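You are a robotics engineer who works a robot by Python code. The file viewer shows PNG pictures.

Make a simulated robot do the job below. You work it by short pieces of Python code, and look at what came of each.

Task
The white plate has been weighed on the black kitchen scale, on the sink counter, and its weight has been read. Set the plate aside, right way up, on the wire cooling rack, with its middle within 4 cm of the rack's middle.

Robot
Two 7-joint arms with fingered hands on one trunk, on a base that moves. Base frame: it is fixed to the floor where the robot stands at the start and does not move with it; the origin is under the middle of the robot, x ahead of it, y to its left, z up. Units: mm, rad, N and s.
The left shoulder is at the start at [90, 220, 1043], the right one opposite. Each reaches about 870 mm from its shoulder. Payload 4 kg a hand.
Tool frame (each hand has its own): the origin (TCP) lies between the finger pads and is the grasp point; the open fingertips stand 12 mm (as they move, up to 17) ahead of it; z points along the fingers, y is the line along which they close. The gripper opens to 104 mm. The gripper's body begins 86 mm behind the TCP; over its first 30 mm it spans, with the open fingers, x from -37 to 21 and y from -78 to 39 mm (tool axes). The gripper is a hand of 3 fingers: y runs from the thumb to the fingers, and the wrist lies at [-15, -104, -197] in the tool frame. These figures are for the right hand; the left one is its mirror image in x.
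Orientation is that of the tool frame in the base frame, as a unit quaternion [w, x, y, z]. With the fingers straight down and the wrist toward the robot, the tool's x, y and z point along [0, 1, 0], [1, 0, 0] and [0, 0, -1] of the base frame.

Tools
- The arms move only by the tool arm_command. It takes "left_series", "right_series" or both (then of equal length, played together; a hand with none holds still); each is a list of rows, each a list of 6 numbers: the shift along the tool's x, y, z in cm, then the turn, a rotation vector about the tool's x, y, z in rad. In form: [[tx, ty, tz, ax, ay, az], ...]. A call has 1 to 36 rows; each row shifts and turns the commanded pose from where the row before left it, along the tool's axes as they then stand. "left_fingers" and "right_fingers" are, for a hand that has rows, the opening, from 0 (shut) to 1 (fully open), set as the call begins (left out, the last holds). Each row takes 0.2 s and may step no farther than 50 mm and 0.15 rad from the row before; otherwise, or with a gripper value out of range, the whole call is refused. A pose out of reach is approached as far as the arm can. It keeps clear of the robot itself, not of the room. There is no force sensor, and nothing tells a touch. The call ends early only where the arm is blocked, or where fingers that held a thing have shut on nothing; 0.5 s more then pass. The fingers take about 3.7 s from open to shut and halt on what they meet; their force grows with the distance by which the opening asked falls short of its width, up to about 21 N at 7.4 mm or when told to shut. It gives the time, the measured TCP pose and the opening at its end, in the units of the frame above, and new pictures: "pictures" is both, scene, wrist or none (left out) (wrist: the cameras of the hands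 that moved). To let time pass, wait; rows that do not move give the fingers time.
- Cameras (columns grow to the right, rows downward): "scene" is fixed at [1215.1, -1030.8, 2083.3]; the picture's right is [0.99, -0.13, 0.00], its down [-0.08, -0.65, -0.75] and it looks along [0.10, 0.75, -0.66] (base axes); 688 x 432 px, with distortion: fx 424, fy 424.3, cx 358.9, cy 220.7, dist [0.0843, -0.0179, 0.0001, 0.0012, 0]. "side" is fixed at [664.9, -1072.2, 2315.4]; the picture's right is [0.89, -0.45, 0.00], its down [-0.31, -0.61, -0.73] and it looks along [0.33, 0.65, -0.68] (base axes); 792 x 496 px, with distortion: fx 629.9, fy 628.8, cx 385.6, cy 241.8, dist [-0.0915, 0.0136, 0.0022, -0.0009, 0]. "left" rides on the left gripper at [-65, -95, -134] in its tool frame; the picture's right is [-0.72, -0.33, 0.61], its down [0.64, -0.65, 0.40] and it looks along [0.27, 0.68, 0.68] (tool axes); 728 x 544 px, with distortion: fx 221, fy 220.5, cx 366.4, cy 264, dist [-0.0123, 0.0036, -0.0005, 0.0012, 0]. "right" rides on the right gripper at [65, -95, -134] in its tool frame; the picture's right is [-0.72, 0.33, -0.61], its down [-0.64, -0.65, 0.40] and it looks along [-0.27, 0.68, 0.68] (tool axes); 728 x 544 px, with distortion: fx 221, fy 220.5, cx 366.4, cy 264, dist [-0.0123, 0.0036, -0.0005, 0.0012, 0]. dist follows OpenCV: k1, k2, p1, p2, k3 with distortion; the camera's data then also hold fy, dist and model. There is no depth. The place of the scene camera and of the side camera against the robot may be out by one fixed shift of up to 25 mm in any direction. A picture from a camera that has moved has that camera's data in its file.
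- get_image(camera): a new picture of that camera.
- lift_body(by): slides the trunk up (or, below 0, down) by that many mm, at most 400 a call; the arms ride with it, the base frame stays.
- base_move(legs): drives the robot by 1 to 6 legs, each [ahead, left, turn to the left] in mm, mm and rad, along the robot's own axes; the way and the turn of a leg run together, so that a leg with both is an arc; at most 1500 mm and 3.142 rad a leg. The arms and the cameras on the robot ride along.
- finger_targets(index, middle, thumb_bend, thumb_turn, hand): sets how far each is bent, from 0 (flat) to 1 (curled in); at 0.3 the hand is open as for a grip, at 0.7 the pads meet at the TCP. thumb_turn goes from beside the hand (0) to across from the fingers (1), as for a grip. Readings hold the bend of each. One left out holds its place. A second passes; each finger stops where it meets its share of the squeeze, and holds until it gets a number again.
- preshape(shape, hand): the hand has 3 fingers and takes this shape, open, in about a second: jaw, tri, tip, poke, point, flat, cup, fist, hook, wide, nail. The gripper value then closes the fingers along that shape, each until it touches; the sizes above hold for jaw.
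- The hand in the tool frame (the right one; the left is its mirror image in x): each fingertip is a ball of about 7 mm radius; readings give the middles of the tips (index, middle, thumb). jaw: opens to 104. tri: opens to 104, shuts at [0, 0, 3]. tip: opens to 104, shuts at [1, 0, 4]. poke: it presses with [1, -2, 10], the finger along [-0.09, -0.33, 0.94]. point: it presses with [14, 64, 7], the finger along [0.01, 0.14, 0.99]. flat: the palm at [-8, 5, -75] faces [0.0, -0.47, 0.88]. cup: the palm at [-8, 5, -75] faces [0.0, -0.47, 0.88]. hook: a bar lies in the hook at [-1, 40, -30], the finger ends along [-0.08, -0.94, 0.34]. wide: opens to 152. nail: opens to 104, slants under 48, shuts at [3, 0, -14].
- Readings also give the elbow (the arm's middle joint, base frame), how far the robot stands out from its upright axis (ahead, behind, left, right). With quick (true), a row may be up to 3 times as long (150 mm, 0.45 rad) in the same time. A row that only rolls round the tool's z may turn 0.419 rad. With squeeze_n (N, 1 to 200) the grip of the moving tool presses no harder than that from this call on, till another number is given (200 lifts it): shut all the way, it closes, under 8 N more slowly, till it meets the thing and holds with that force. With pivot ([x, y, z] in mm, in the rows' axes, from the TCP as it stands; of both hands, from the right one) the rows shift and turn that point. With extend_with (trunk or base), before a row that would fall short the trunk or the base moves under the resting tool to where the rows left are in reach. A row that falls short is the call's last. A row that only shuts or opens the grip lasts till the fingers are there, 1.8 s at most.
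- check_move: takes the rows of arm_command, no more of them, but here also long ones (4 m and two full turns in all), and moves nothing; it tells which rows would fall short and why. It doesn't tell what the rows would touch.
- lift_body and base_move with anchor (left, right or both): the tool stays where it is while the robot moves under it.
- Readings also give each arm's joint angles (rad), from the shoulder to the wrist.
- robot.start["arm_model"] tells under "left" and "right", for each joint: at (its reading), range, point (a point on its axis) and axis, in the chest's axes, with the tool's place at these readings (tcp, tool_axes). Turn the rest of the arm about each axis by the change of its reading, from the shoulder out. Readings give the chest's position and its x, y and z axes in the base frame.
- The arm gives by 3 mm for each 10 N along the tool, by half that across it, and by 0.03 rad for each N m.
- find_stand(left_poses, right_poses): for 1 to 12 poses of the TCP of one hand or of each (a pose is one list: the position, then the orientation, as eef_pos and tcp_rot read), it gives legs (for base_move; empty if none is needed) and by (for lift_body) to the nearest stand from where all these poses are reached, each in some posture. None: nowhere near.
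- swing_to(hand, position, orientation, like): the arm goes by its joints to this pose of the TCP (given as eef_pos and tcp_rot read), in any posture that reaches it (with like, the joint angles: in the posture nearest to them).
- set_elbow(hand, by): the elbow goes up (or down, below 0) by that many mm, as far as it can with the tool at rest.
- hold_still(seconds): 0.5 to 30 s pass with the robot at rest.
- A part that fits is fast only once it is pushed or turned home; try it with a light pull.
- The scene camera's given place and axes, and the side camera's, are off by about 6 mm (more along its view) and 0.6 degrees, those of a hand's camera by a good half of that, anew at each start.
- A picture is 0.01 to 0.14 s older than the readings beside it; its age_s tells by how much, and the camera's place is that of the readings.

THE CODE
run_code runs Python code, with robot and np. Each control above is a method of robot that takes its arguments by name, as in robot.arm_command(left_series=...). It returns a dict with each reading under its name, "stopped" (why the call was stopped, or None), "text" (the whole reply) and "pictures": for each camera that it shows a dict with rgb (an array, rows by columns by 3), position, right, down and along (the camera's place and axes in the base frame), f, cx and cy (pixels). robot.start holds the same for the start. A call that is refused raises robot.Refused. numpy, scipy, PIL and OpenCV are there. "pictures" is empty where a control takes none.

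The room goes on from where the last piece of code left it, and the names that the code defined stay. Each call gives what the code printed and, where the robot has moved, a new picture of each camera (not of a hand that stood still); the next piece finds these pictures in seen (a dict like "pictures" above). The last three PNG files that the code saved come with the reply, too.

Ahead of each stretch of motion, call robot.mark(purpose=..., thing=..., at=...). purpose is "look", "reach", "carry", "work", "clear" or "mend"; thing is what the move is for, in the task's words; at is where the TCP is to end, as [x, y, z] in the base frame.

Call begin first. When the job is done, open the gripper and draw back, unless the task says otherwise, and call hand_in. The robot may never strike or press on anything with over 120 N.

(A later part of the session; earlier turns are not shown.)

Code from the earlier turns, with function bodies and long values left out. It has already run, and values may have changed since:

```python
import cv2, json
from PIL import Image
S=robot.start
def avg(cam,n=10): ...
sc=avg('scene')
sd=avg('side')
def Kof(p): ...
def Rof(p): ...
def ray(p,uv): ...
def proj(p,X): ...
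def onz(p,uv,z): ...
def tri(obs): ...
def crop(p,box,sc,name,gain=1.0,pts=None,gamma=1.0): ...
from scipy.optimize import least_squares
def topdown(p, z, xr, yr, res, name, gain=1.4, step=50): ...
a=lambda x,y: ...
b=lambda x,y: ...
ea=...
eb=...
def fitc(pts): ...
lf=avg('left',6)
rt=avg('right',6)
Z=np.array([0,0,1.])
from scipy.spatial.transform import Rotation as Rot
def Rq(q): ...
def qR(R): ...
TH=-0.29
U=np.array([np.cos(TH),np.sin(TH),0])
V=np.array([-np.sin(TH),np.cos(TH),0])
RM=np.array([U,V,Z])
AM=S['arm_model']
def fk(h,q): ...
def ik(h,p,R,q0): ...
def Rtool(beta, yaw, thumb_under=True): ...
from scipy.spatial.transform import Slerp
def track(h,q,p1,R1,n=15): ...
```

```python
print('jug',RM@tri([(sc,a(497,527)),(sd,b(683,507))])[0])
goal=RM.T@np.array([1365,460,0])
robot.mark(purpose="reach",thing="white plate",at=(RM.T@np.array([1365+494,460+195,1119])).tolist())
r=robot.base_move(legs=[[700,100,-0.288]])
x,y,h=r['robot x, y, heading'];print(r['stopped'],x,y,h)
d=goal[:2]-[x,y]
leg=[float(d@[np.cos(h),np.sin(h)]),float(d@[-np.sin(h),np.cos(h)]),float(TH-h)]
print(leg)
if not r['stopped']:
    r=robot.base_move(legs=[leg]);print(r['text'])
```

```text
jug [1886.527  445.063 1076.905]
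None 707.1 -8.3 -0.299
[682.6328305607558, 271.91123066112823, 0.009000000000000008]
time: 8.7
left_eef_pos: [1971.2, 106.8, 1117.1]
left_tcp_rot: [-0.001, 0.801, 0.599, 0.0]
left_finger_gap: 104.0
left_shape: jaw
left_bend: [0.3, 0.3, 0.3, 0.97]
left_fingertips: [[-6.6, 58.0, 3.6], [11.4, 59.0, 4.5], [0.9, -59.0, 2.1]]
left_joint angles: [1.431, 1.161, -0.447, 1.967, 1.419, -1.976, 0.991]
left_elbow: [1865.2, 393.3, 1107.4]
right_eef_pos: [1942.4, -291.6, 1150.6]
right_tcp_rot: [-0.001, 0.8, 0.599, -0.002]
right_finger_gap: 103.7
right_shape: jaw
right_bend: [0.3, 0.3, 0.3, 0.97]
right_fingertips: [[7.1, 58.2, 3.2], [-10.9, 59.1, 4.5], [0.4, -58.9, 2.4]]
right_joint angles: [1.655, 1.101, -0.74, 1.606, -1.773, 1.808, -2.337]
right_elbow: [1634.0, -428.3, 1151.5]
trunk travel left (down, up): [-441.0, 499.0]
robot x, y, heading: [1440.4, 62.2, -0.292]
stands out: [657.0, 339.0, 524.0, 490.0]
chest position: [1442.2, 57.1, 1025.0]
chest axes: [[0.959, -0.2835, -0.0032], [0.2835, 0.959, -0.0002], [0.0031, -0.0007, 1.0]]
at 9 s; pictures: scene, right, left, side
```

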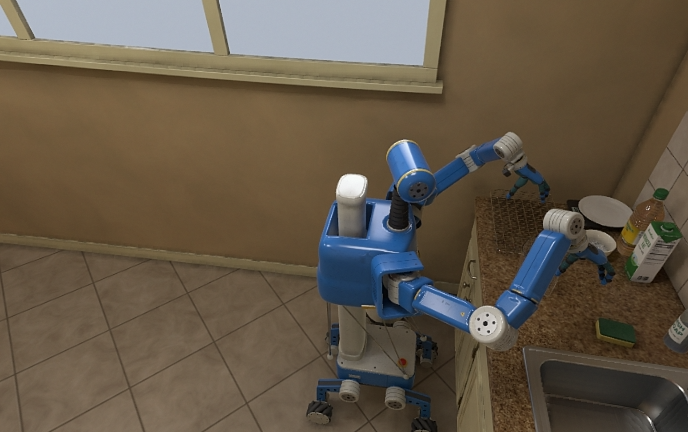

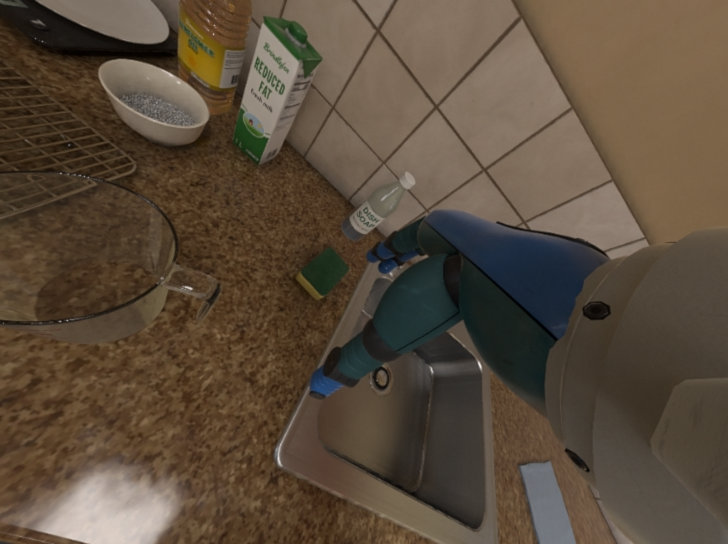

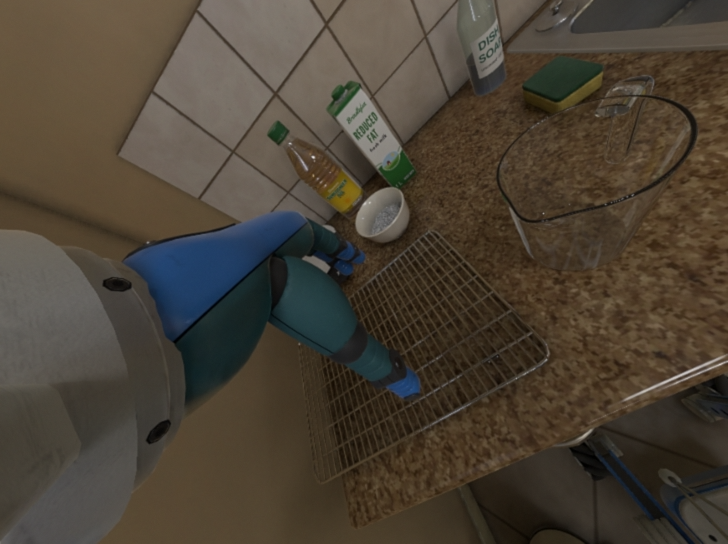

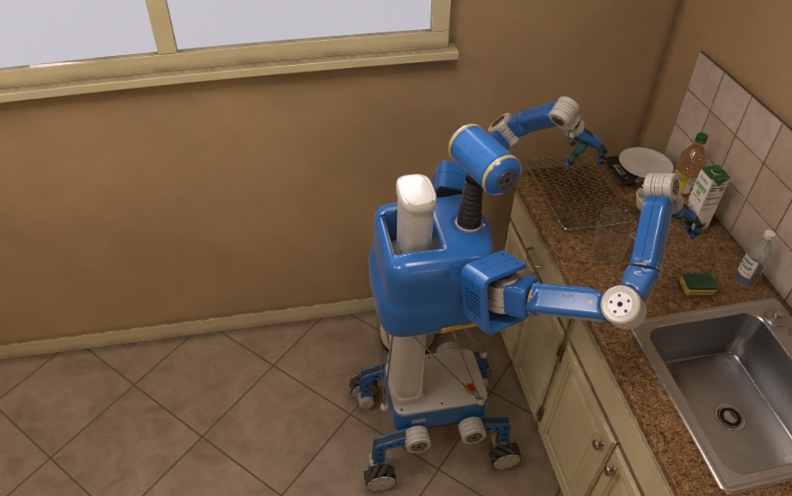

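```python
l1=avg('left',8); r1=avg('right',8); sc1=avg('scene',6); sd1=avg('side',6)
crop(r1,(0,0,260,240),5,'a.png',1.7,gamma=0.8)
crop(l1,(270,170,570,540),3,'b.png',1.6)
crop(sd1,(540,85,700,205),7,'c.png',1.5)
```

```text
at 9 s; pictures: a.png, b.png, c.png
```

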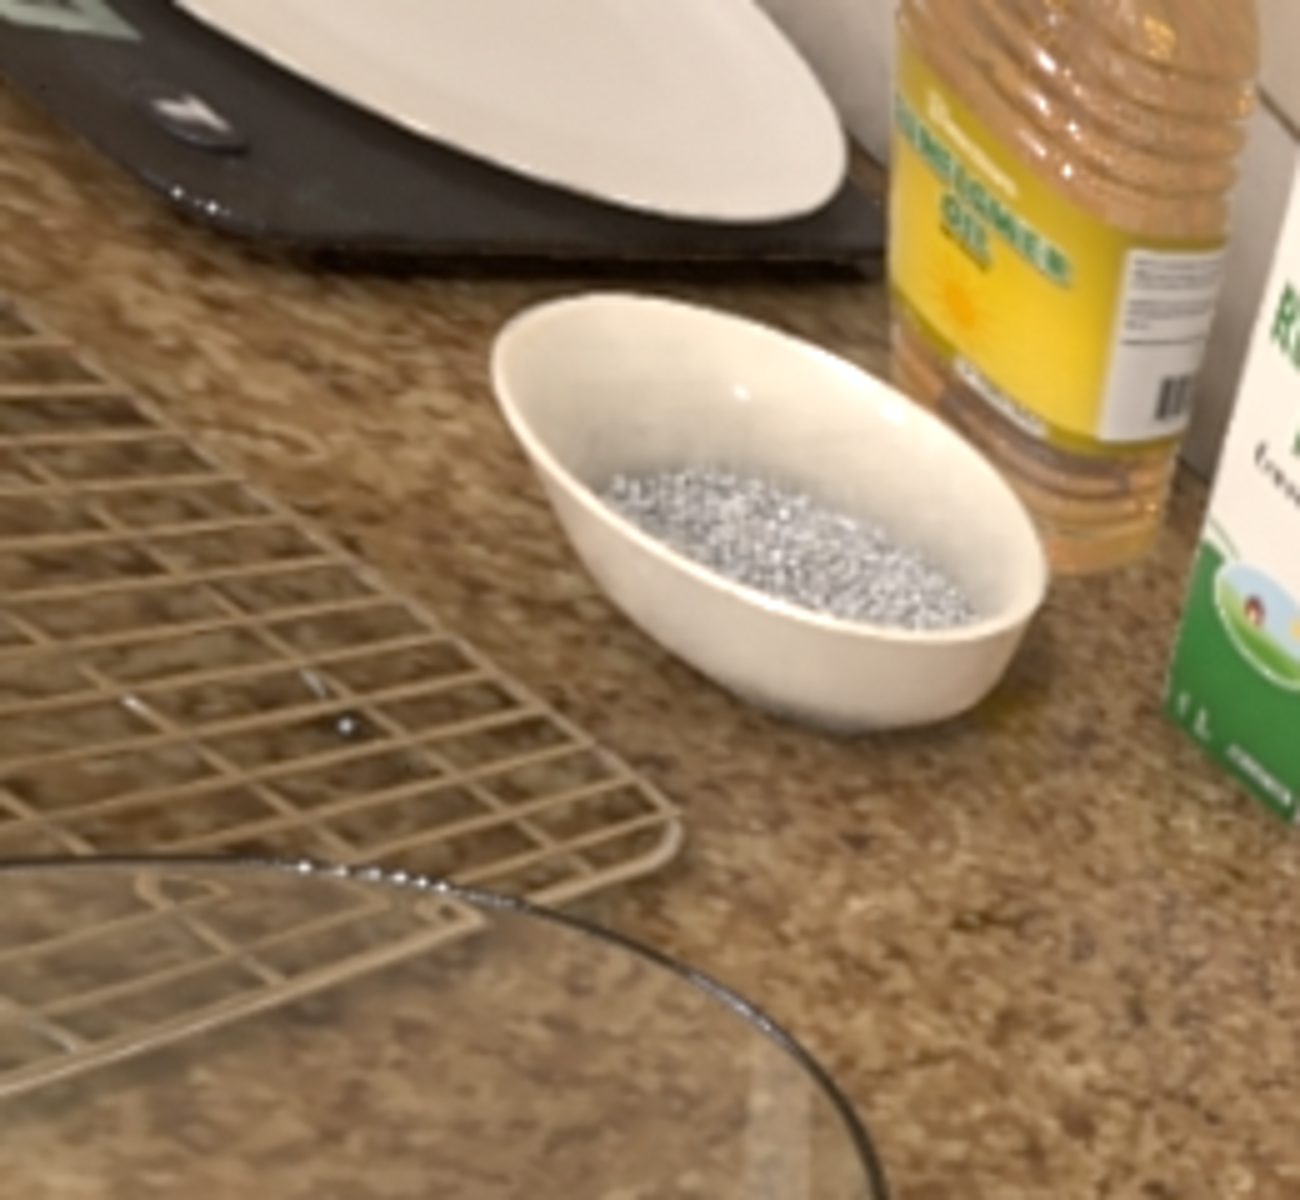

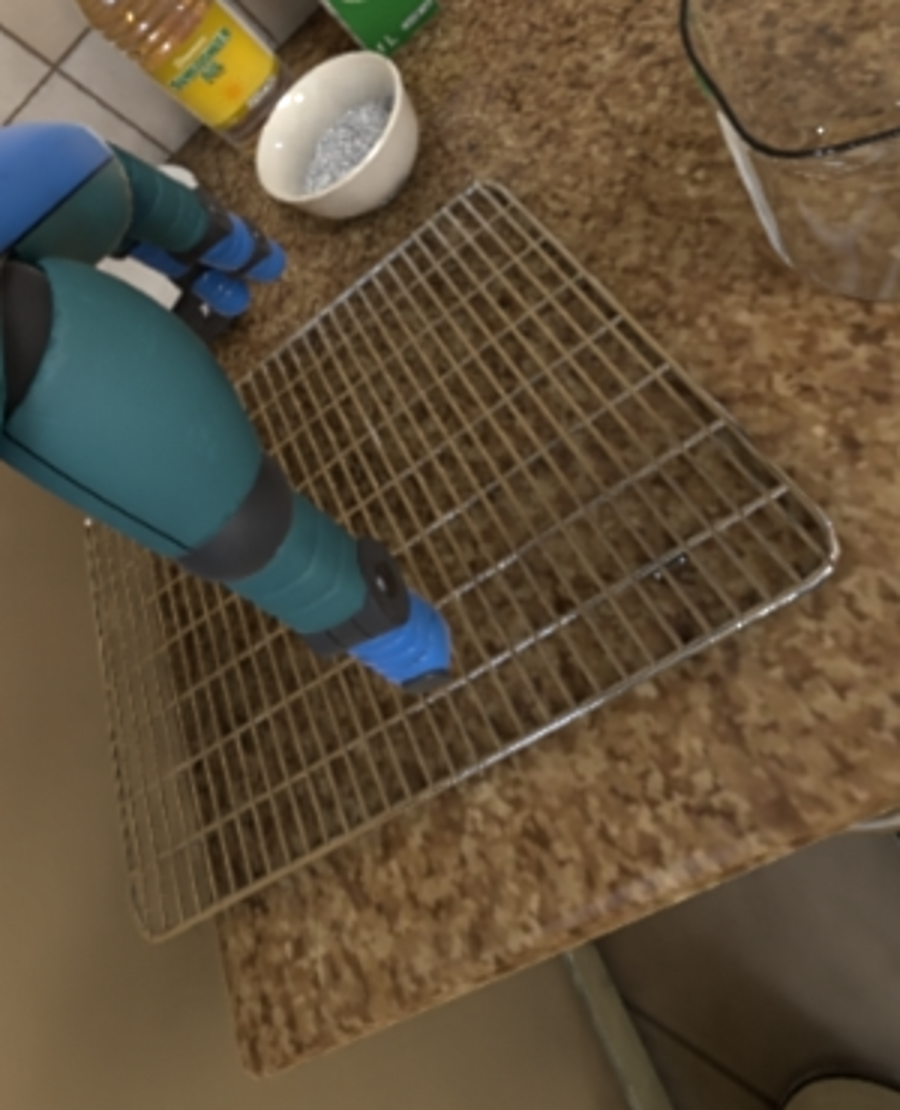

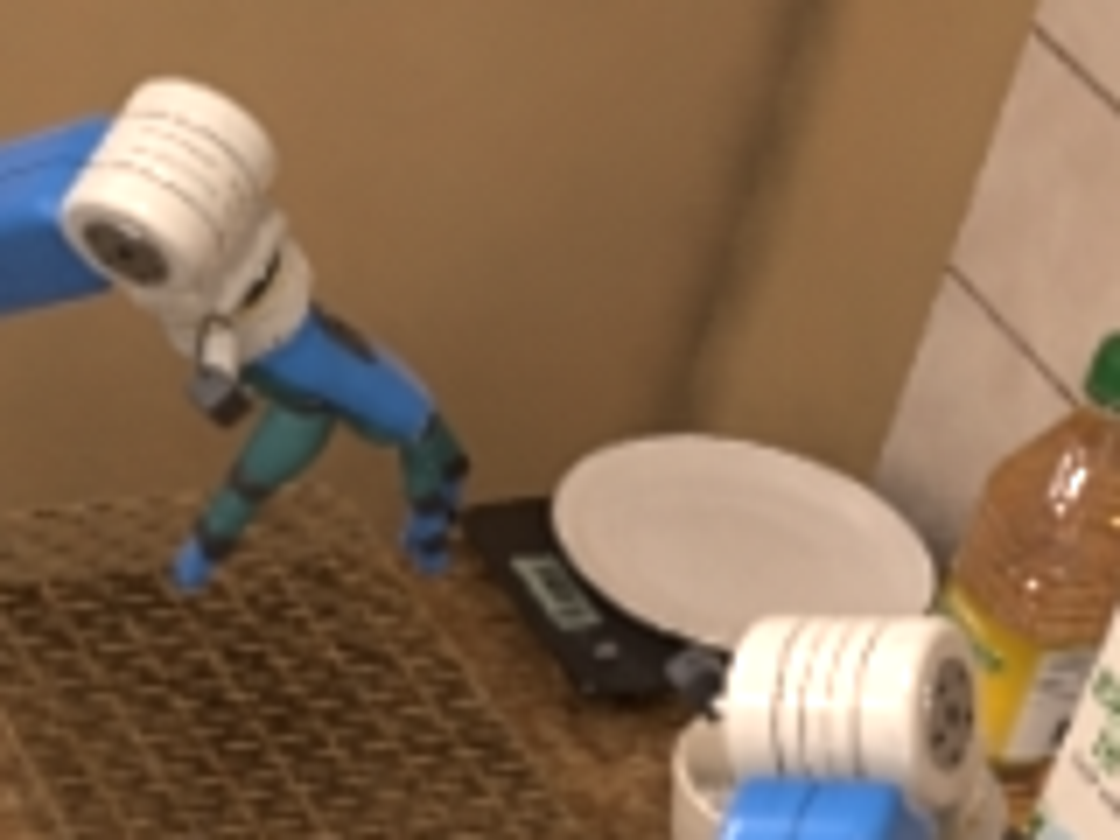

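```python
def room(p):
    q=dict(p)
    for k in('position','right','down','along'): q[k]=RM@np.array(p[k])
    return q
L1,R1,SC,SD=room(l1),room(r1),room(sc),room(sd)
def cv(box,s): return lambda x,y:np.array([box[0]+x/s-.5,box[1]+y/s-.5])
ar=cv((0,0),5); al=cv((270,170),3)
for n,o in [('rack corner',[(R1,ar(672,835)),(L1,al(486,184))]),('sun',[(R1,ar(960,305)),(L1,al(232,92))]),('carton corner',[(R1,(260,164.5)),(L1,al(386,58))]),('oil',[(R1,ar(962,228)),(L1,al(211,73))]),('button',[(R1,ar(190,114)),(SC,a(768,315)),(SD,b(730,258))])]:
    print(n,*tri(o))
for z in (925,935,945):
    print(z,onz(L1,[al(486,177),al(845,555),al(143,947),al(88,522)],z))
topdown(L1,935,(1700,2400),(400,1050),0.7,'a.png',1.6)
topdown(R1,935,(1700,2400),(400,1050),0.7,'b.png',1.8)
topdown(SD,935,(1700,2400),(400,1050),0.7,'c.png',1.5)
for h in('left','right'):
    T=np.array(r[h+'_fingertips'])@Rq(r[h+'_tcp_rot']).T+r[h+'_eef_pos']
    print(h,proj(sc,T),proj(sd,T),proj(l1 if h=='left' else r1,T))
print(cv((540,85),7)(190,572),al(420,655),al(265,260),al(230,296))
```

```text
rack corner [2042.9    585.035  928.049] [0.0, 0.0]
sun [2229.167  677.073  990.966] [0.2, 0.1]
carton corner [2333.596  562.614  826.36 ] [3.3, 2.8]
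oil [2227.513  676.622 1015.441] [0.3, 0.2]
button [2117.918  790.582  944.278] [3.2, 0.3, 0.2]
925 [[2049.934  581.999  925.   ]
 [1797.446  583.97   925.   ]
 [1796.511  974.125  925.   ]
 [2045.429  972.523  925.   ]]
935 [[2041.209  582.593  935.   ]
 [1796.418  584.503  935.   ]
 [1795.513  962.764  935.   ]
 [2036.842  961.21   935.   ]]
945 [[2032.484  583.186  945.   ]
 [1795.391  585.036  945.   ]
 [1794.514  951.402  945.   ]
 [2028.254  949.897  945.   ]]
left [[542.842 202.024]
 [542.262 199.171]
 [508.507 197.311]] [[600.762 166.48 ]
 [598.668 163.442]
 [566.518 168.182]] [[360.136 257.909]
 [347.566 269.327]
 [408.564 384.549]]
right [[600.448 277.555]
 [602.394 282.72 ]
 [556.53  273.739]] [[686.685 232.471]
 [690.082 237.021]
 [650.779 238.619]] [[375.083 257.409]
 [387.413 269.091]
 [326.786 385.298]]
[566.643 166.214] [409.5   387.833] [357.833 256.167] [346.167 268.167]
at 9 s; pictures: a.png, b.png, c.png
```

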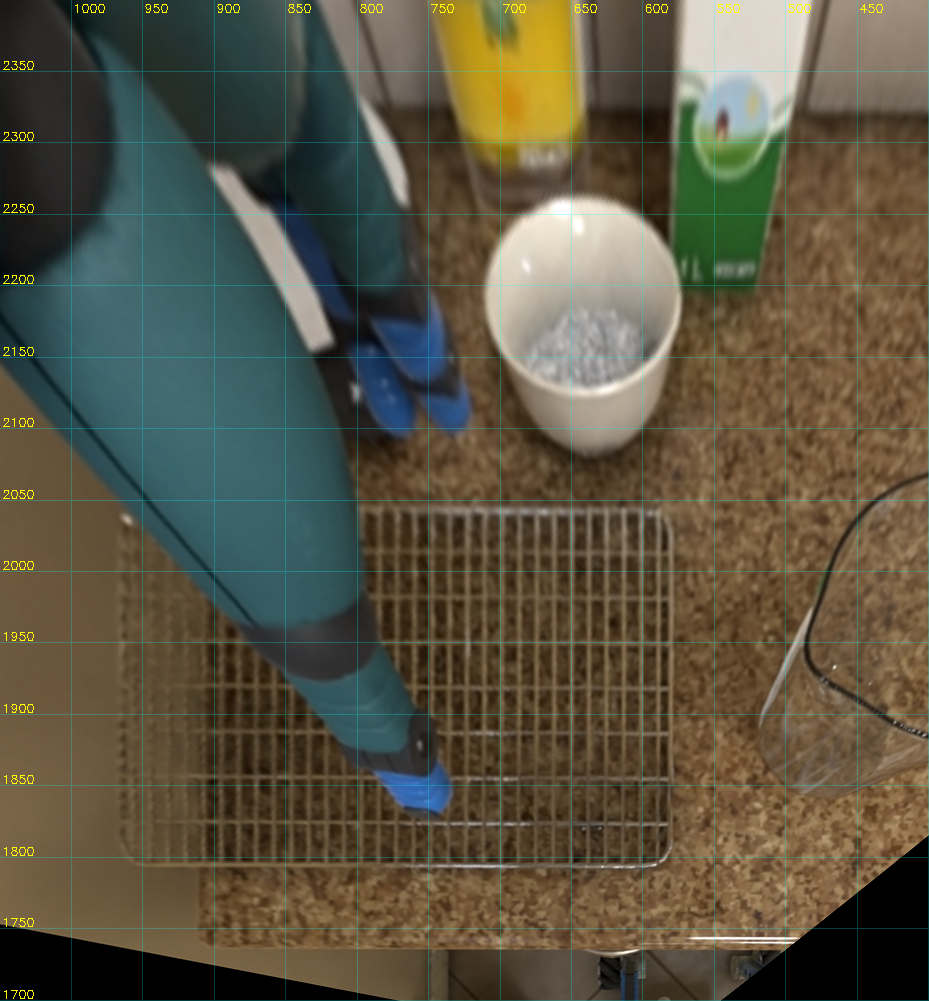

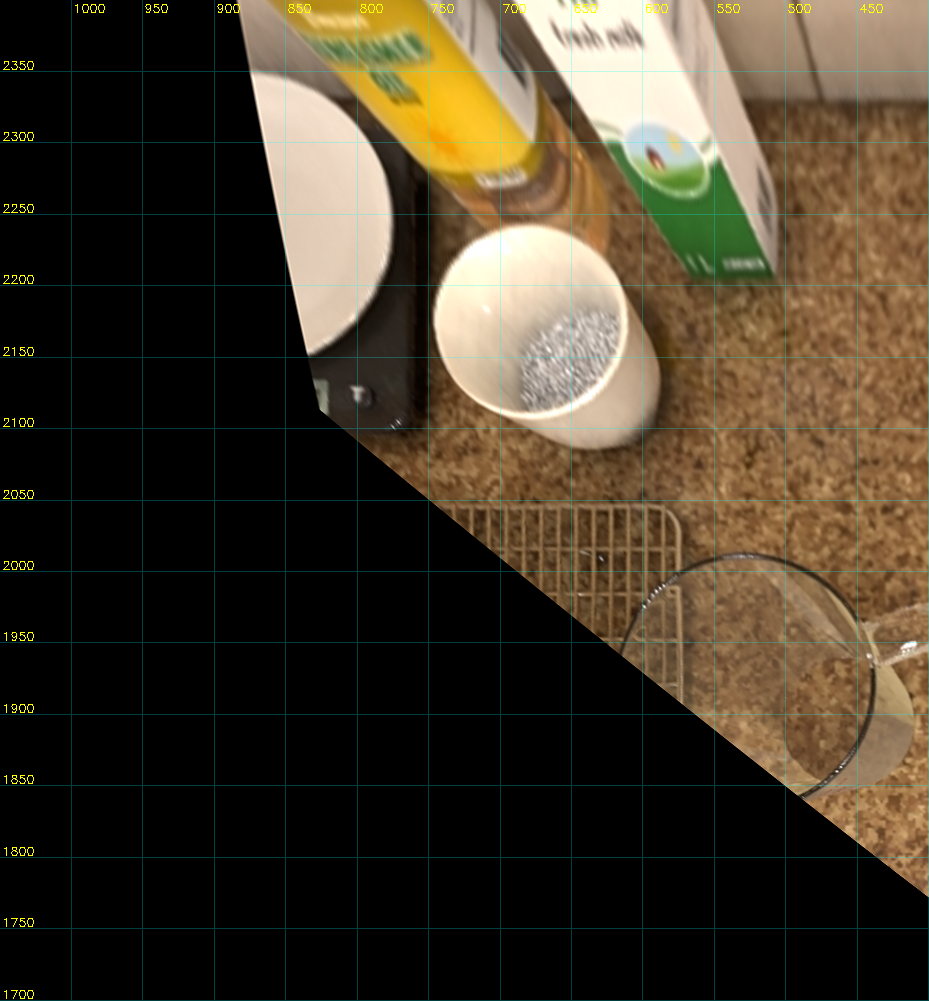

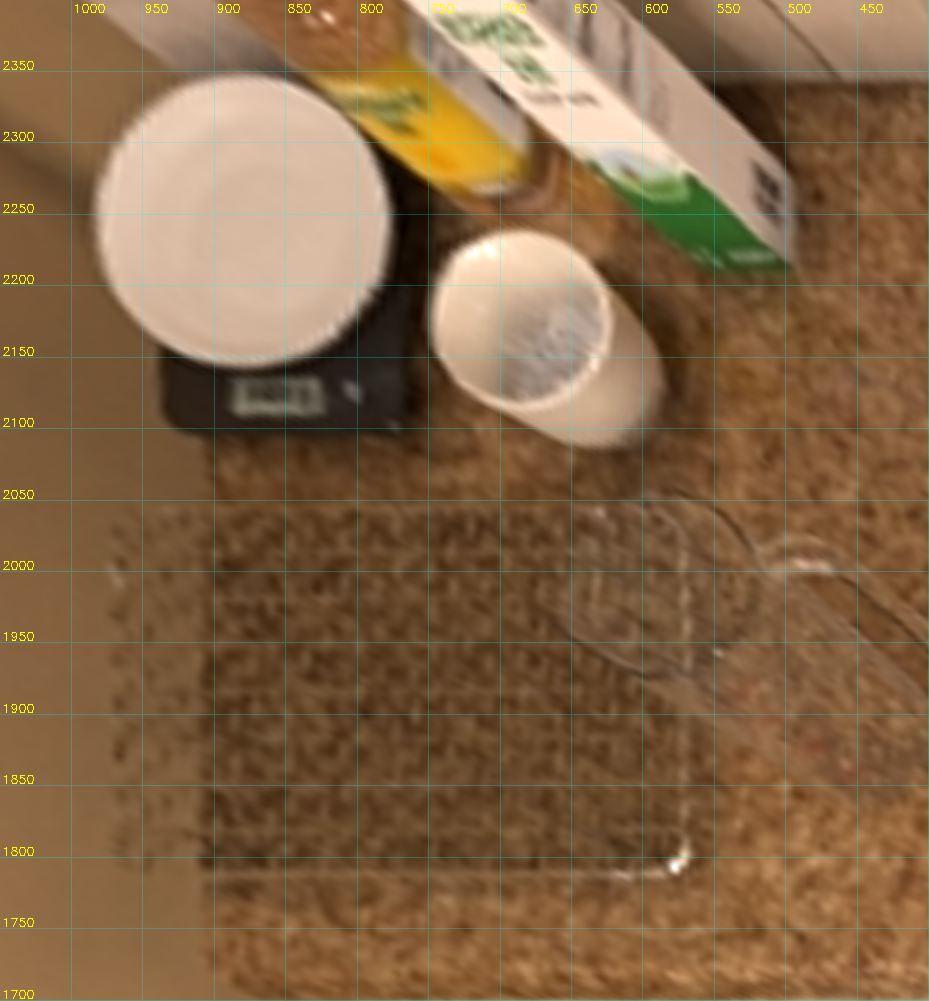

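```python
def intool(p,rd,h):
    R=Rq(rd[h+'_tcp_rot']);t=np.array(rd[h+'_eef_pos']);q=dict(p)
    q['position']=R.T@(p['position']-t)
    for k in('right','down','along'): q[k]=R.T@np.array(p[k])
    return q
LT=intool(l1,r,'left');print({k:LT[k] for k in('position','right','down','along')})
def onx(p,uv,x):
    d=ray(p,uv);o=p['position'];return o+d*(x-o[0])/d[0]
for n,q in [('tip',(420,652)),('ip',(360,600)),('mcp',(235,520)),('base',(10,340))]:
    print(n,onx(LT,al(*q),0),onx(LT,al(*q),-8))
ST=intool(sd1,r,'left');cs=cv((540,85),7)
for n,q,w in [('tip',(420,652),(190,572)),('ip',(360,600),(212,542)),('mcp',(235,520),(248,482)),('base',(10,340),(310,400)),('itip',(265,260),(430,560))]:
    print(n,tri([(LT,al(*q)),(ST,cs(*w)+[0,2])]))
# side views of the hands, rectified on the tool's x plane
def planeview(p,x,name):
    ys=np.arange(-130,100,0.25);zs=np.arange(-160,30,0.25)
    Zz,Y=np.meshgrid(zs,ys,indexing='ij')
    uv=proj(p,np.c_[np.full(Y.size,x),Y.ravel(),Zz.ravel()]).reshape(*Y.shape,2).astype(np.float32)
    im=cv2.remap(np.clip(p['rgb']*1.4,0,255).astype(np.uint8),uv[...,0],uv[...,1],cv2.INTER_CUBIC)
    for y in range(-120,100,20):
        c=int((y+130)*4);cv2.line(im,(c,0),(c,im.shape[0]),(200,200,0),1);cv2.putText(im,str(y),(c+2,12),0,.4,(255,255,255))
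    for z in range(-140,30,20):
        c=int((z+160)*4);cv2.line(im,(0,c),(im.shape[1],c),(200,200,0),1);cv2.putText(im,str(z),(2,c-2),0,.4,(255,255,255))
    Image.fromarray(im).save(name)
planeview(intool(rt,S,'right'),2,'a.png')
planeview(intool(sc,S,'left'),-10,'b.png')
planeview(intool(sd,S,'left'),-10,'c.png')
```

```text
{'position': array([ -64.059,  -95.03 , -135.825]), 'right': array([-0.72 , -0.327,  0.612]), 'down': array([ 0.642, -0.65 ,  0.407]), 'along': array([0.265, 0.686, 0.678])}
tip [  0.    -60.845   0.071] [ -8.    -65.114 -16.9  ]
ip [  0.    -51.359 -15.18 ] [ -8.    -56.813 -30.246]
mcp [  0.    -39.665 -46.797] [ -8.    -46.579 -57.915]
base [  0.    -16.338 -89.488] [ -8.    -26.166 -95.275]
tip (array([  0.055, -59.857,   1.136]), [1.6, 0.2])
ip (array([  0.455, -51.095, -14.353]), [0.1, 0.1])
mcp (array([ -0.699, -40.642, -47.737]), [0.7, 0.2])
base (array([ -5.13 , -22.752, -93.381]), [0.4, 0.1])
itip (array([-6.19 , 59.571,  2.849]), [1.2, 0.4])
at 9 s; pictures: a.png, b.png, c.png
```

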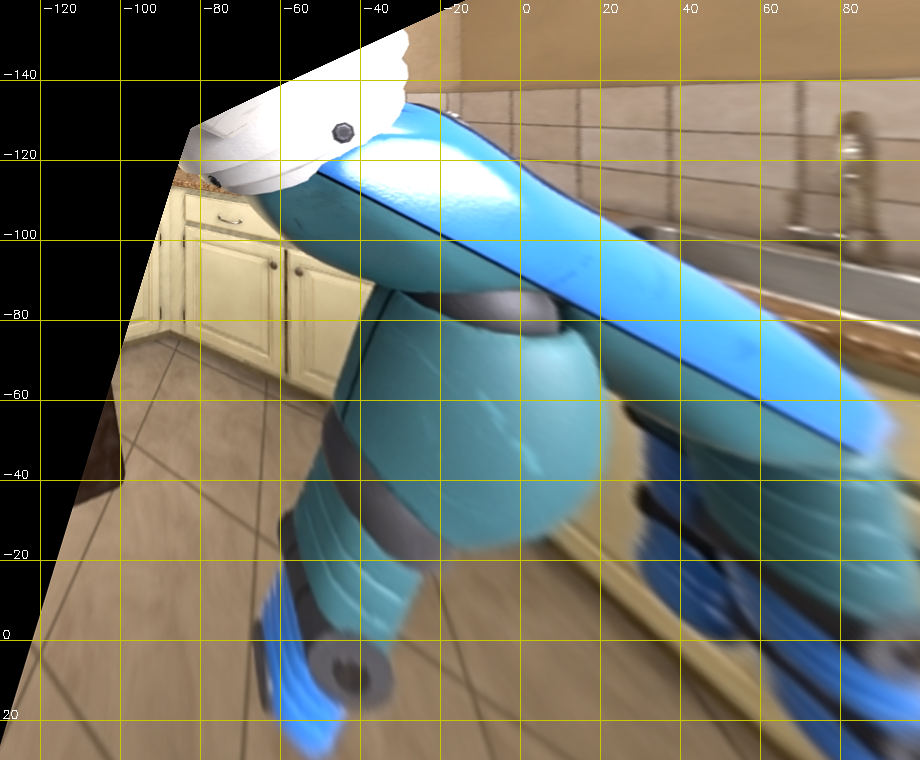

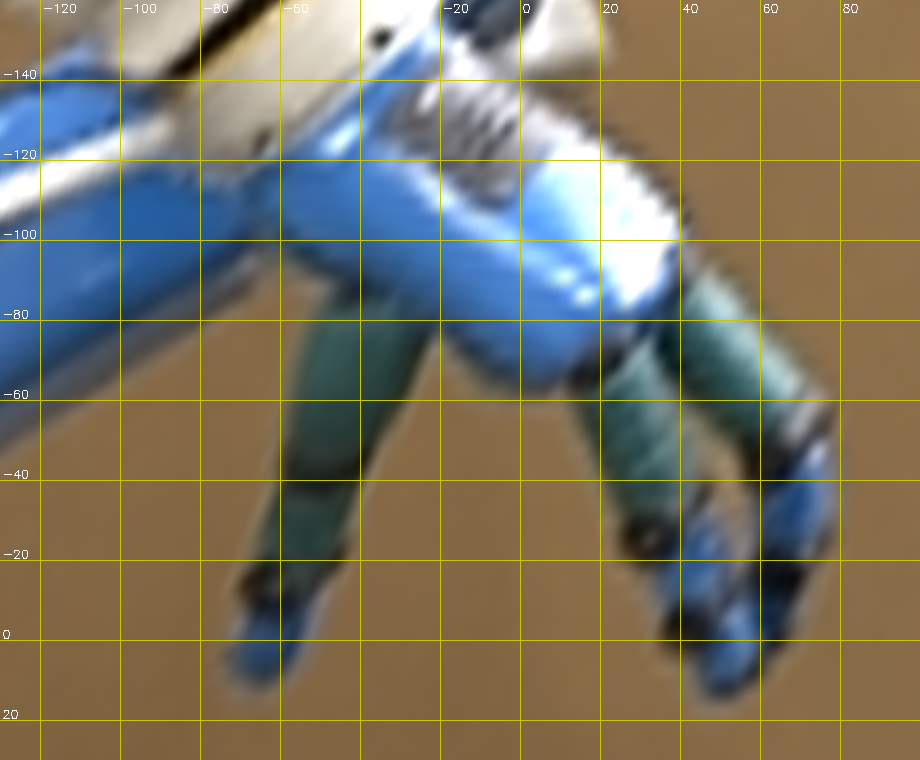

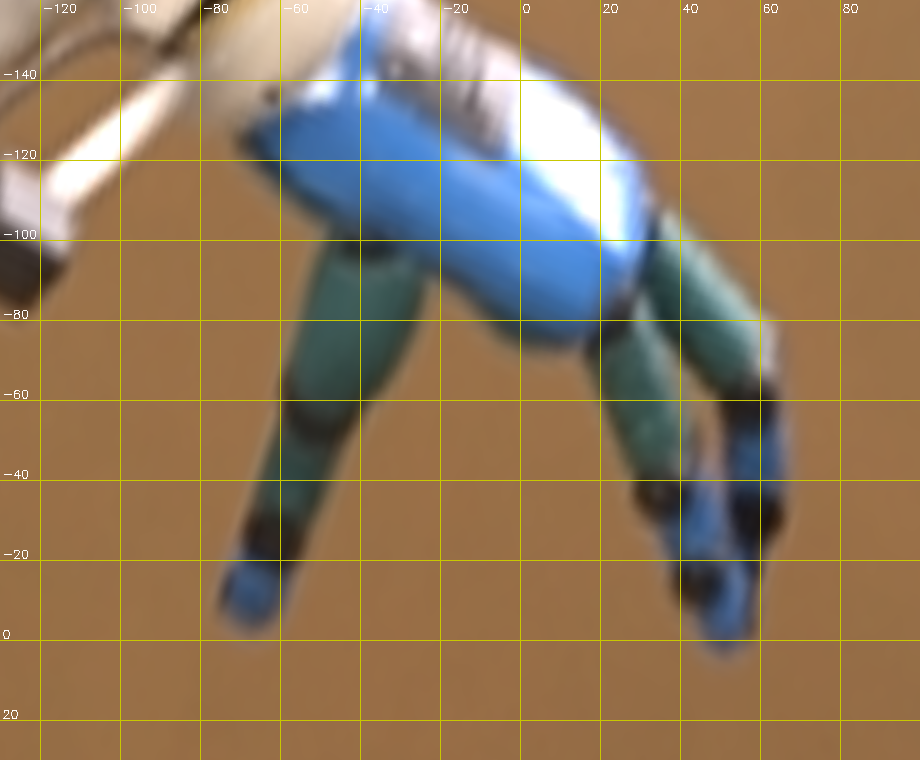

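```python
cur=r
def pose(rd=None,h='left'):
    rd=rd or cur
    return RM@np.array(rd[h+'_eef_pos']),RM@Rq(rd[h+'_tcp_rot'])
def chest(rd=None):
    rd=rd or cur
    return RM@np.array(rd['chest position']),RM@np.array(rd['chest axes']).T
AX=np.array([0,0.602,0.798]);AX/=np.linalg.norm(AX)
CAM=np.array([-65,-95,-134.]);WR=np.array([15,-104,-197.])
def Rroll(pitch,yaw,roll):
    return Rtool(pitch+37.03,yaw)@Rot.from_rotvec(AX*np.radians(roll)).as_matrix()
print(pose(),chest())
def sim(wps,lift=0,rd=None):
    rd=rd or cur
    c,C=chest(rd);c=c+[0,0,lift];q=np.array(rd['left_joint angles'])
    for p,R in wps:
        q,e=track('left',q,C.T@(np.array(p)-c),C.T@R,8)
        pts=fk('left',q)[2]@C.T+c
        print(np.round(q,2),round(e,1),'elb',pts[3].round(),'wr',pts[5].round(),'cam',(R@CAM+p).round())
for lift in(0,100):
  for yaw in (0,-15):
    print(lift,yaw)
    f=np.array([np.cos(np.radians(yaw)),np.sin(np.radians(yaw)),0])
    sim([([2020,820,1005],Rroll(13,0,50)),([2060,850,990],Rroll(35,yaw,120)),(np.array([2226,854,955])-92*f,Rtool(35,yaw,False)),(np.array([2165,880,950])-80*f,Rtool(25,yaw,False)),(np.array([2100,850,1000])-80*f,Rtool(10,yaw,False)),(np.array([1920,773,950])-80*f,Rtool(25,yaw,False))],lift)
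```

```text
(array([1858.351,  666.009, 1117.1  ]), array([[-0.003,  1.   , -0.002],
       [ 1.   ,  0.003,  0.001],
       [ 0.001, -0.002, -1.   ]])) (array([1365.651,  467.116, 1025.   ]), array([[ 1.   , -0.003,  0.003],
       [ 0.003,  1.   ,  0.   ],
       [-0.003, -0.   ,  1.   ]]))
0 0
[ 0.75  1.48 -0.54  2.03  0.55 -0.82  0.26] 0.0 elb [1558.  992. 1038.] wr [1813.  803. 1088.] cam [1850.  774.  996.]
[ 1.15  1.44 -0.94  1.78  1.07 -0.92 -1.29] 0.0 elb [1600.  971. 1075.] wr [1877.  812. 1113.] cam [1892.  878. 1036.]
[ 1.48  0.98 -1.1   0.84  1.49 -1.47 -2.98] 0.0 elb [1719.  862. 1087.] wr [2032.  839. 1154.] cam [2079.  919. 1110.]
[ 1.29  1.3  -1.04  1.36  1.48 -1.26 -2.78] 0.0 elb [1643.  944. 1078.] wr [1950.  865. 1128.] cam [2004.  945. 1093.]
[ 1.19  1.59 -0.97  1.86  1.35 -1.04 -2.46] 0.0 elb [1561.  984. 1102.] wr [1844.  835. 1137.] cam [1905.  915. 1117.]
[ 1.19  1.85 -0.94  2.43  1.54 -1.22 -2.15] 0.0 elb [1485.  992. 1138.] wr [1705.  758. 1128.] cam [1759.  838. 1093.]
0 -15
[ 0.75  1.48 -0.54  2.03  0.55 -0.82  0.26] 0.0 elb [1558.  992. 1038.] wr [1813.  803. 1088.] cam [1850.  774.  996.]
[ 1.1   1.52 -0.92  1.72  1.44 -0.73 -1.76] 0.0 elb [1577.  981. 1080.] wr [1873.  861. 1113.] cam [1905.  921. 1036.]
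[ 1.46  1.15 -1.21  1.11  1.57 -1.35 -3.  ] 56.0 elb [1684.  904. 1094.] wr [1997.  846. 1141.] cam [2101.  955. 1110.]
[ 1.27  1.37 -1.07  1.38  1.58 -1.19 -3.  ] 35.0 elb [1626.  955. 1081.] wr [1937.  888. 1122.] cam [2026.  985. 1093.]
[ 1.11  1.65 -0.93  1.72  1.69 -0.91 -3.  ] 0.1 elb [1542.  990. 1102.] wr [1849.  902. 1137.] cam [1928.  963. 1117.]
[ 1.08  2.01 -0.93  2.35  1.75 -1.   -2.67] 0.0 elb [1439.  987. 1156.] wr [1709.  814. 1128.] cam [1781.  878. 1093.]
100 0
[ 0.58  1.39 -0.61  2.03  0.21 -0.75  0.45] 0.0 elb [1553.  991. 1093.] wr [1813.  803. 1088.] cam [1850.  774.  996.]
[ 1.13  1.43 -1.19  1.8   0.82 -0.72 -1.05] 0.0 elb [1602.  971. 1162.] wr [1877.  812. 1113.] cam [1892.  878. 1036.]
[ 1.39  1.   -1.31  0.93  1.6  -1.24 -2.92] 0.0 elb [1713.  875. 1159.] wr [2032.  839. 1154.] cam [2079.  919. 1110.]
[ 1.26  1.3  -1.3   1.4   1.49 -0.99 -2.72] 0.0 elb [1642.  946. 1165.] wr [1950.  865. 1128.] cam [2004.  945. 1093.]
[ 1.19  1.58 -1.26  1.91  1.15 -0.8  -2.29] 0.0 elb [1565.  984. 1193.] wr [1844.  835. 1137.] cam [1905.  915. 1117.]
[ 1.17  1.78 -1.27  2.48  1.17 -1.04 -1.98] 0.0 elb [1507.  995. 1217.] wr [1705.  758. 1128.] cam [1759.  838. 1093.]
100 -15
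[ 0.58  1.39 -0.61  2.03  0.21 -0.75  0.45] 0.0 elb [1553.  991. 1093.] wr [1813.  803. 1088.] cam [1850.  774.  996.]
[ 1.3   1.52 -1.46  1.75  1.24 -0.39 -1.53] 0.1 elb [1584.  976. 1194.] wr [1873.  861. 1113.] cam [1905.  921. 1036.]
[ 1.35  1.12 -1.3   1.13  1.57 -1.16 -3.  ] 49.4 elb [1686.  907. 1161.] wr [2002.  849. 1146.] cam [2101.  955. 1110.]
[ 1.2   1.35 -1.25  1.39  1.57 -0.95 -3.  ] 29.8 elb [1627.  957. 1161.] wr [1940.  892. 1124.] cam [2026.  985. 1093.]
[ 1.09  1.64 -1.19  1.77  1.59 -0.64 -2.95] 0.0 elb [1545.  991. 1191.] wr [1849.  902. 1137.] cam [1928.  963. 1117.]
[ 1.04  1.92 -1.22  2.4   1.38 -0.81 -2.5 ] 0.0 elb [1465.  995. 1233.] wr [1709.  814. 1128.] cam [1781.  878. 1093.]
at 9 s; pictures: none, as the robot has not moved
```

```python
from scipy.interpolate import PchipInterpolator
def rows_to(wps,start=None,dl=35,da=0.13,smooth=True):
    p0,R0=start or pose()
    Ps=[np.array(p0,float)]+[np.array(w[0],float) for w in wps];Rs=[R0]+[w[1] for w in wps]
    ts=[0]
    for i in range(1,len(Ps)):
        d=wps[i-1][2] if len(wps[i-1])>2 else dl
        ts.append(ts[-1]+max(np.linalg.norm(Ps[i]-Ps[i-1])/d,Rot.from_matrix(Rs[i-1].T@Rs[i]).magnitude()/da,1e-3))
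    n=int(np.ceil(ts[-1]));tt=np.linspace(0,ts[-1],n+1)
    PP=PchipInterpolator(ts,Ps)(tt) if smooth else np.array([np.interp(tt,ts,np.array(Ps)[:,k]) for k in range(3)]).T
    RR=Slerp(ts,Rot.from_matrix(Rs))(tt).as_matrix()
    return [np.r_[RR[i].T@(PP[i+1]-PP[i])/10,Rot.from_matrix(RR[i].T@RR[i+1]).as_rotvec()].tolist() for i in range(n)]
f=np.array([1.,0,0])
W=[([2025,830,1000],Rroll(10,0,50)),([2060,850,990],Rroll(35,0,120)),(np.array([2226,854,955])-92*f,Rtool(35,0,False)),(np.array([2165,880,950])-80*f,Rtool(25,0,False)),(np.array([2100,850,1000])-80*f,Rtool(10,0,False)),(np.array([1920,773,950])-80*f,Rtool(25,0,False))]
for lift in(0,100):
    rows=rows_to([(np.array(p)-[0,0,lift],R) for p,R in W],dl=80,da=0.3)
    print(len(rows),robot.check_move(left_series=rows)['text'])
    q=dict(R1);q['position']=R1['position']+[0,0,lift]
    print(proj(q,[[2126,854,955],[2226,854,955],[2070,880,955],[1920,773,940],[1820,773,950]]))
```

```text
17 every row is in reach
left fingertips at the last pose, as now bent (base frame): [[1963.0, 227.0, 899.0], [1958.0, 211.0, 898.0], [2007.0, 207.0, 1006.0]]
[[  -25.448   -44.444]
 [   81.309   -18.66 ]
 [ -177.885  -112.865]
 [ -448.169   -37.525]
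 [-5765.545 -1166.186]]
17 every row is in reach
left fingertips at the last pose, as now bent (base frame): [[1963.0, 227.0, 799.0], [1959.0, 210.0, 798.0], [2008.0, 207.0, 906.0]]
[[  20.706   48.71 ]
 [  97.648   51.231]
 [ -69.271   24.957]
 [-185.523  121.918]
 [-845.711   92.954]]
at 9 s; pictures: scene, side
```

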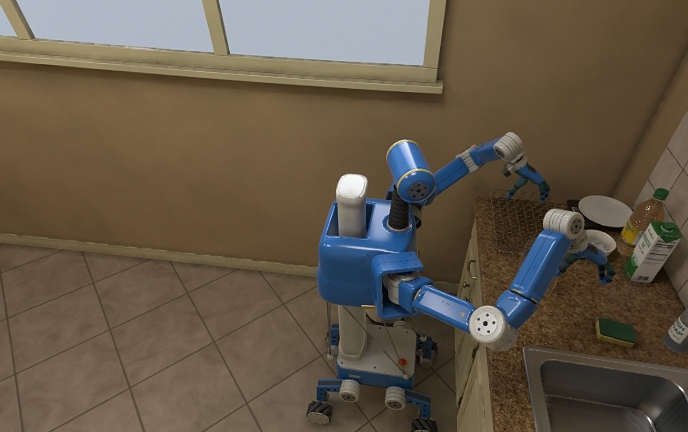

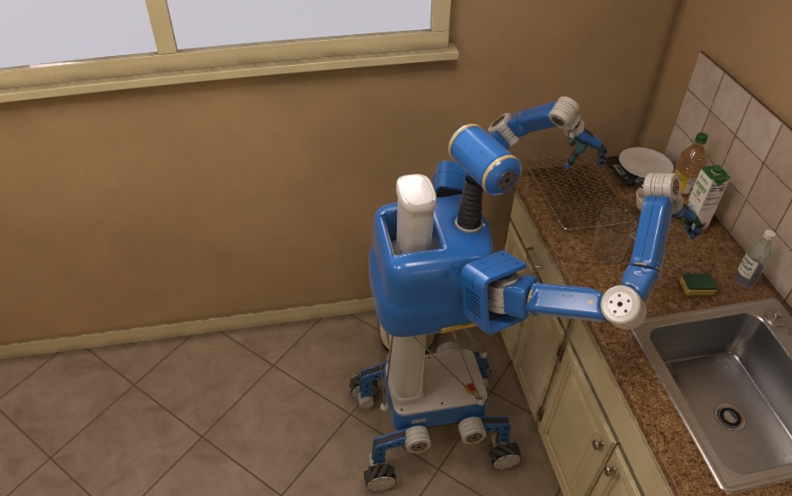

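```python
LOG=[]
def show(rd):
    p,R=pose(rd)
    print('stopped',rd['stopped'],'t',rd['time'],'tcp',p.round(1),'z',R[:,2],'y',R[:,1])
    print('gap',rd['left_finger_gap'],'bend',rd['left_bend'],'tips',rd['left_fingertips'])
    print('tips room',(np.array(rd['left_fingertips'])@R.T+p).round(1).tolist())
    print('q',rd['left_joint angles'],'elbow',(RM@rd['left_elbow']).round(),'chest',chest(rd)[0].round())
def go(wps,fingers=None,dl=35,da=0.13,**kw):
    global cur
    rows=rows_to(wps,dl=dl,da=da)
    if fingers is not None: kw['left_fingers']=fingers
    cur=robot.arm_command(left_series=rows,**kw);LOG.append(cur);print(len(rows),'rows');show(cur)
def mark(purpose,thing,p): robot.mark(purpose=purpose,thing=thing,at=(RM.T@np.array(p,float)).tolist())
mark("reach","white plate",[2130,854,955])
go([([2025,840,1003],Rroll(10,0,55))],fingers=0.3)
L2=room(avg('left',10));rd2=cur
def virt(p,target,fov_w,size,name,gain=1.5,gamma=0.85,pts=None):
    o=p['position'];al_=np.array(target,float)-o;D=np.linalg.norm(al_);al_/=D
    rg=np.cross(al_,Z);rg/=np.linalg.norm(rg);dn=np.cross(al_,rg)
    w,h=size;f=w*D/fov_w
    x,y=np.meshgrid(np.arange(w)-w/2,np.arange(h)-h/2)
    d=al_+x.reshape(-1,1)/f*rg+y.reshape(-1,1)/f*dn
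    uv=proj(p,o+100*d).reshape(h,w,2).astype(np.float32)
    im=cv2.remap(np.clip(255*(p['rgb']*gain/255.)**gamma,0,255).astype(np.float32),uv[...,0],uv[...,1],cv2.INTER_CUBIC).clip(0,255).astype(np.uint8)
    q=dict(position=o,right=rg,down=dn,along=al_,f=f,fy=f,cx=w/2,cy=h/2,dist=np.zeros(5),rgb=im.copy())
    if pts is not None:
        for u,v in proj(q,pts): cv2.circle(im,(int(round(u)),int(round(v))),2,(255,0,0),-1)
    if name: Image.fromarray(im).save(name)
    return q
V2=virt(L2,[2200,854,945],260,(1300,600),'a.png')
```

```text
10 rows
stopped None t 11.8 tcp [2022.1  839.2 1005.2] z [ 0.723  0.498 -0.478] y [ 0.676 -0.651  0.344]
gap 30.6 bend [0.58, 0.58, 0.59, 1.0] tips [[-5.9, 22.2, 4.8], [11.2, 21.7, 3.5], [-0.2, -23.7, 2.6]]
tips room [[2039.7, 823.7, 1005.8], [2040.8, 833.2, 1020.0], [2007.9, 855.8, 995.6]]
q [0.766, 1.566, -0.63, 2.039, 0.433, -0.721, 0.328] elbow [1544.  997. 1058.] chest [1366.  467. 1026.]
at 12 s; pictures: scene, left, side, a.png
```

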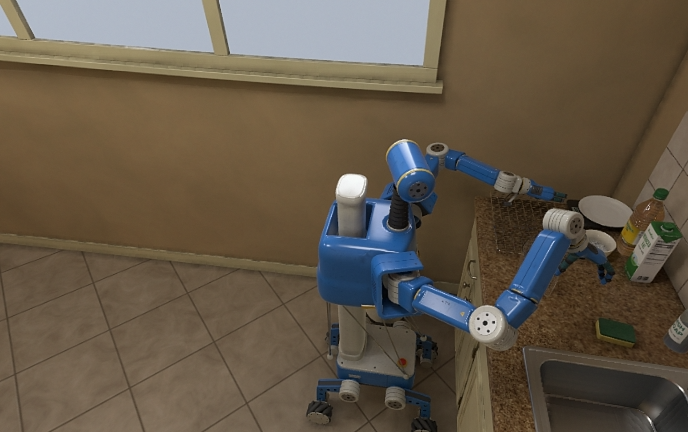

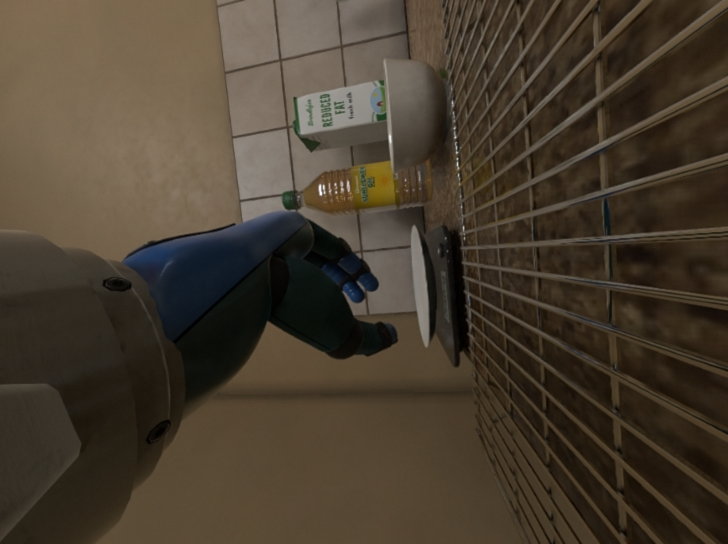

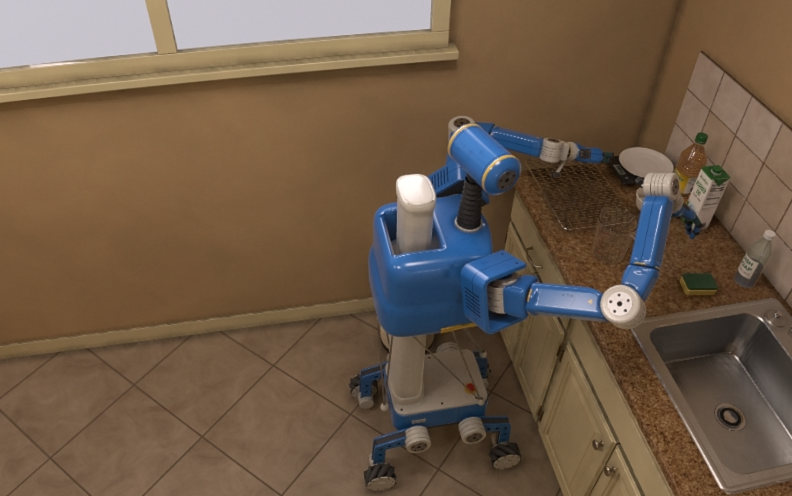

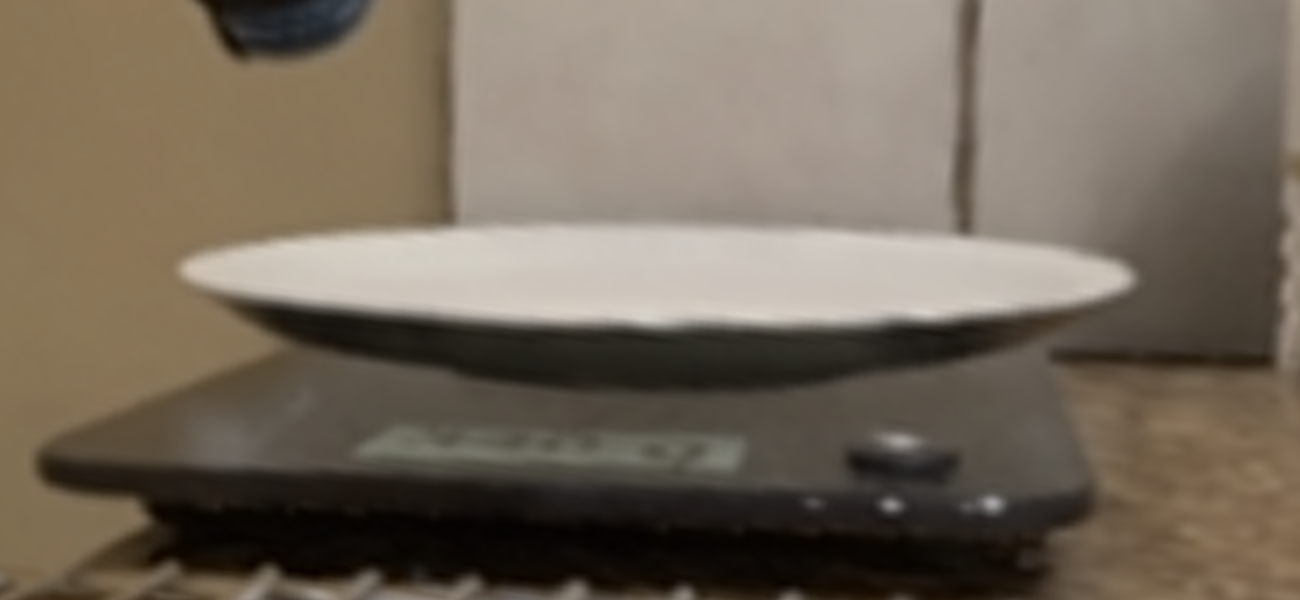

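```python
print(L2['position'])
print('button',tri([(R1,ar(190,114)),(V2,(902,441))]),tri([(SD,b(730,258)),(V2,(902,441))]),tri([(SC,a(768,315)),(V2,(902,441))]),tri([(L1,al(209,316)),(V2,(902,441))]))
print('disp',tri([(R1,ar(143,40)),(V2,(748,435))]))
def circ(c,r,n=200,Rm=np.eye(3),dz=0):
    t=np.linspace(0,2*np.pi,n,endpoint=False);return np.array(c)+np.c_[r*np.cos(t),r*np.sin(t),np.full(n,dz)]@Rm.T
def dcurve(uv,pts):
    A=uv;B=np.roll(uv,-1,0);out=[]
    for q in pts:
        d=B-A;t=np.clip(((q-A)*d).sum(1)/(d*d).sum(1),0,1);e=q-(A+t[:,None]*d);n=np.linalg.norm(e,axis=1);i=n.argmin()
        out.append(n[i]*np.sign(d[i,0]*e[i,1]-d[i,1]*e[i,0]))
    return np.array(out)
e2=np.array([(178,270),(250,243),(400,229),(600,223),(800,225),(1000,241),(1090,256),(1138,277),(1080,302),(950,318),(800,326),(600,327),(400,318),(260,302),(205,288)],float)
er=np.array([ar(*q) for q in [(172,2),(300,77),(450,147),(600,203),(740,223),(820,205),(847,160),(820,80),(755,2)]])
def fr(x,w=(1,1,.3,.3)):
    C=circ(x[:3],x[3]);return np.r_[w[0]*dcurve(proj(V2,C),e2)/8,w[1]*dcurve(proj(R1,C),er)/1.5,w[2]*dcurve(proj(SD,C),np.array(eb)),w[3]*dcurve(proj(SC,C),np.array(ea))]
for w in [(1,1,0,0),(1,1,.5,.5),(1,0,1,1)]:
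    o=least_squares(fr,[2226,854,955,100],args=(w,));print(o.x,np.std(o.fun))
for z in(928,931,934):
    print(z,onz(V2,[(357,455),(745,472),(748,435),(393,425),(150,468),(950,497),(60,435),(280,353),(1088,480),(1048,355),(660,390),(470,376),(830,378)],z).round(0).tolist())
V3=virt(L2,[2226,854,945],260,(1300,500),'a.png',gain=2.2,gamma=.8)
crop(L2,(290,215,420,375),7,'b.png',2.5,gamma=.8)
```

```text
[1852.221  797.758  983.9  ]
button (array([2126.383,  802.607,  932.185]), [0.4, 2.3]) (array([2127.131,  803.211,  932.88 ]), [0.3, 8.9]) (array([2123.057,  803.243,  933.8  ]), [0.4, 10.2]) (array([2119.7  ,  801.793,  932.748]), [0.3, 4.3])
disp (array([2137.746,  827.671,  930.009]), [0.1, 0.3])
[2227.958  857.846  949.693  101.302] 0.3678947387255281
[2228.398  859.067  949.711  102.149] 0.4454699603011896
[2229.978  860.514  949.692  102.749] 0.5326702764130601
928 [[2121.0, 889.0, 928.0], [2118.0, 826.0, 928.0], [2148.0, 829.0, 928.0], [2148.0, 891.0, 928.0], [2106.0, 917.0, 928.0], [2105.0, 795.0, 928.0], [2129.0, 944.0, 928.0], [2231.0, 944.0, 928.0], [2120.0, 775.0, 928.0], [2255.0, 772.0, 928.0], [2193.0, 851.0, 928.0], [2205.0, 892.0, 928.0], [2214.0, 819.0, 928.0]]
931 [[2106.0, 884.0, 931.0], [2103.0, 824.0, 931.0], [2132.0, 827.0, 931.0], [2132.0, 886.0, 931.0], [2092.0, 911.0, 931.0], [2091.0, 795.0, 931.0], [2115.0, 936.0, 931.0], [2210.0, 936.0, 931.0], [2106.0, 776.0, 931.0], [2234.0, 774.0, 931.0], [2175.0, 848.0, 931.0], [2186.0, 887.0, 931.0], [2194.0, 818.0, 931.0]]
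934 [[2092.0, 879.0, 934.0], [2089.0, 823.0, 934.0], [2116.0, 825.0, 934.0], [2116.0, 881.0, 934.0], [2079.0, 904.0, 934.0], [2078.0, 795.0, 934.0], [2100.0, 929.0, 934.0], [2190.0, 928.0, 934.0], [2091.0, 777.0, 934.0], [2212.0, 775.0, 934.0], [2156.0, 845.0, 934.0], [2167.0, 882.0, 934.0], [2175.0, 816.0, 934.0]]
at 12 s; pictures: a.png, b.png
```

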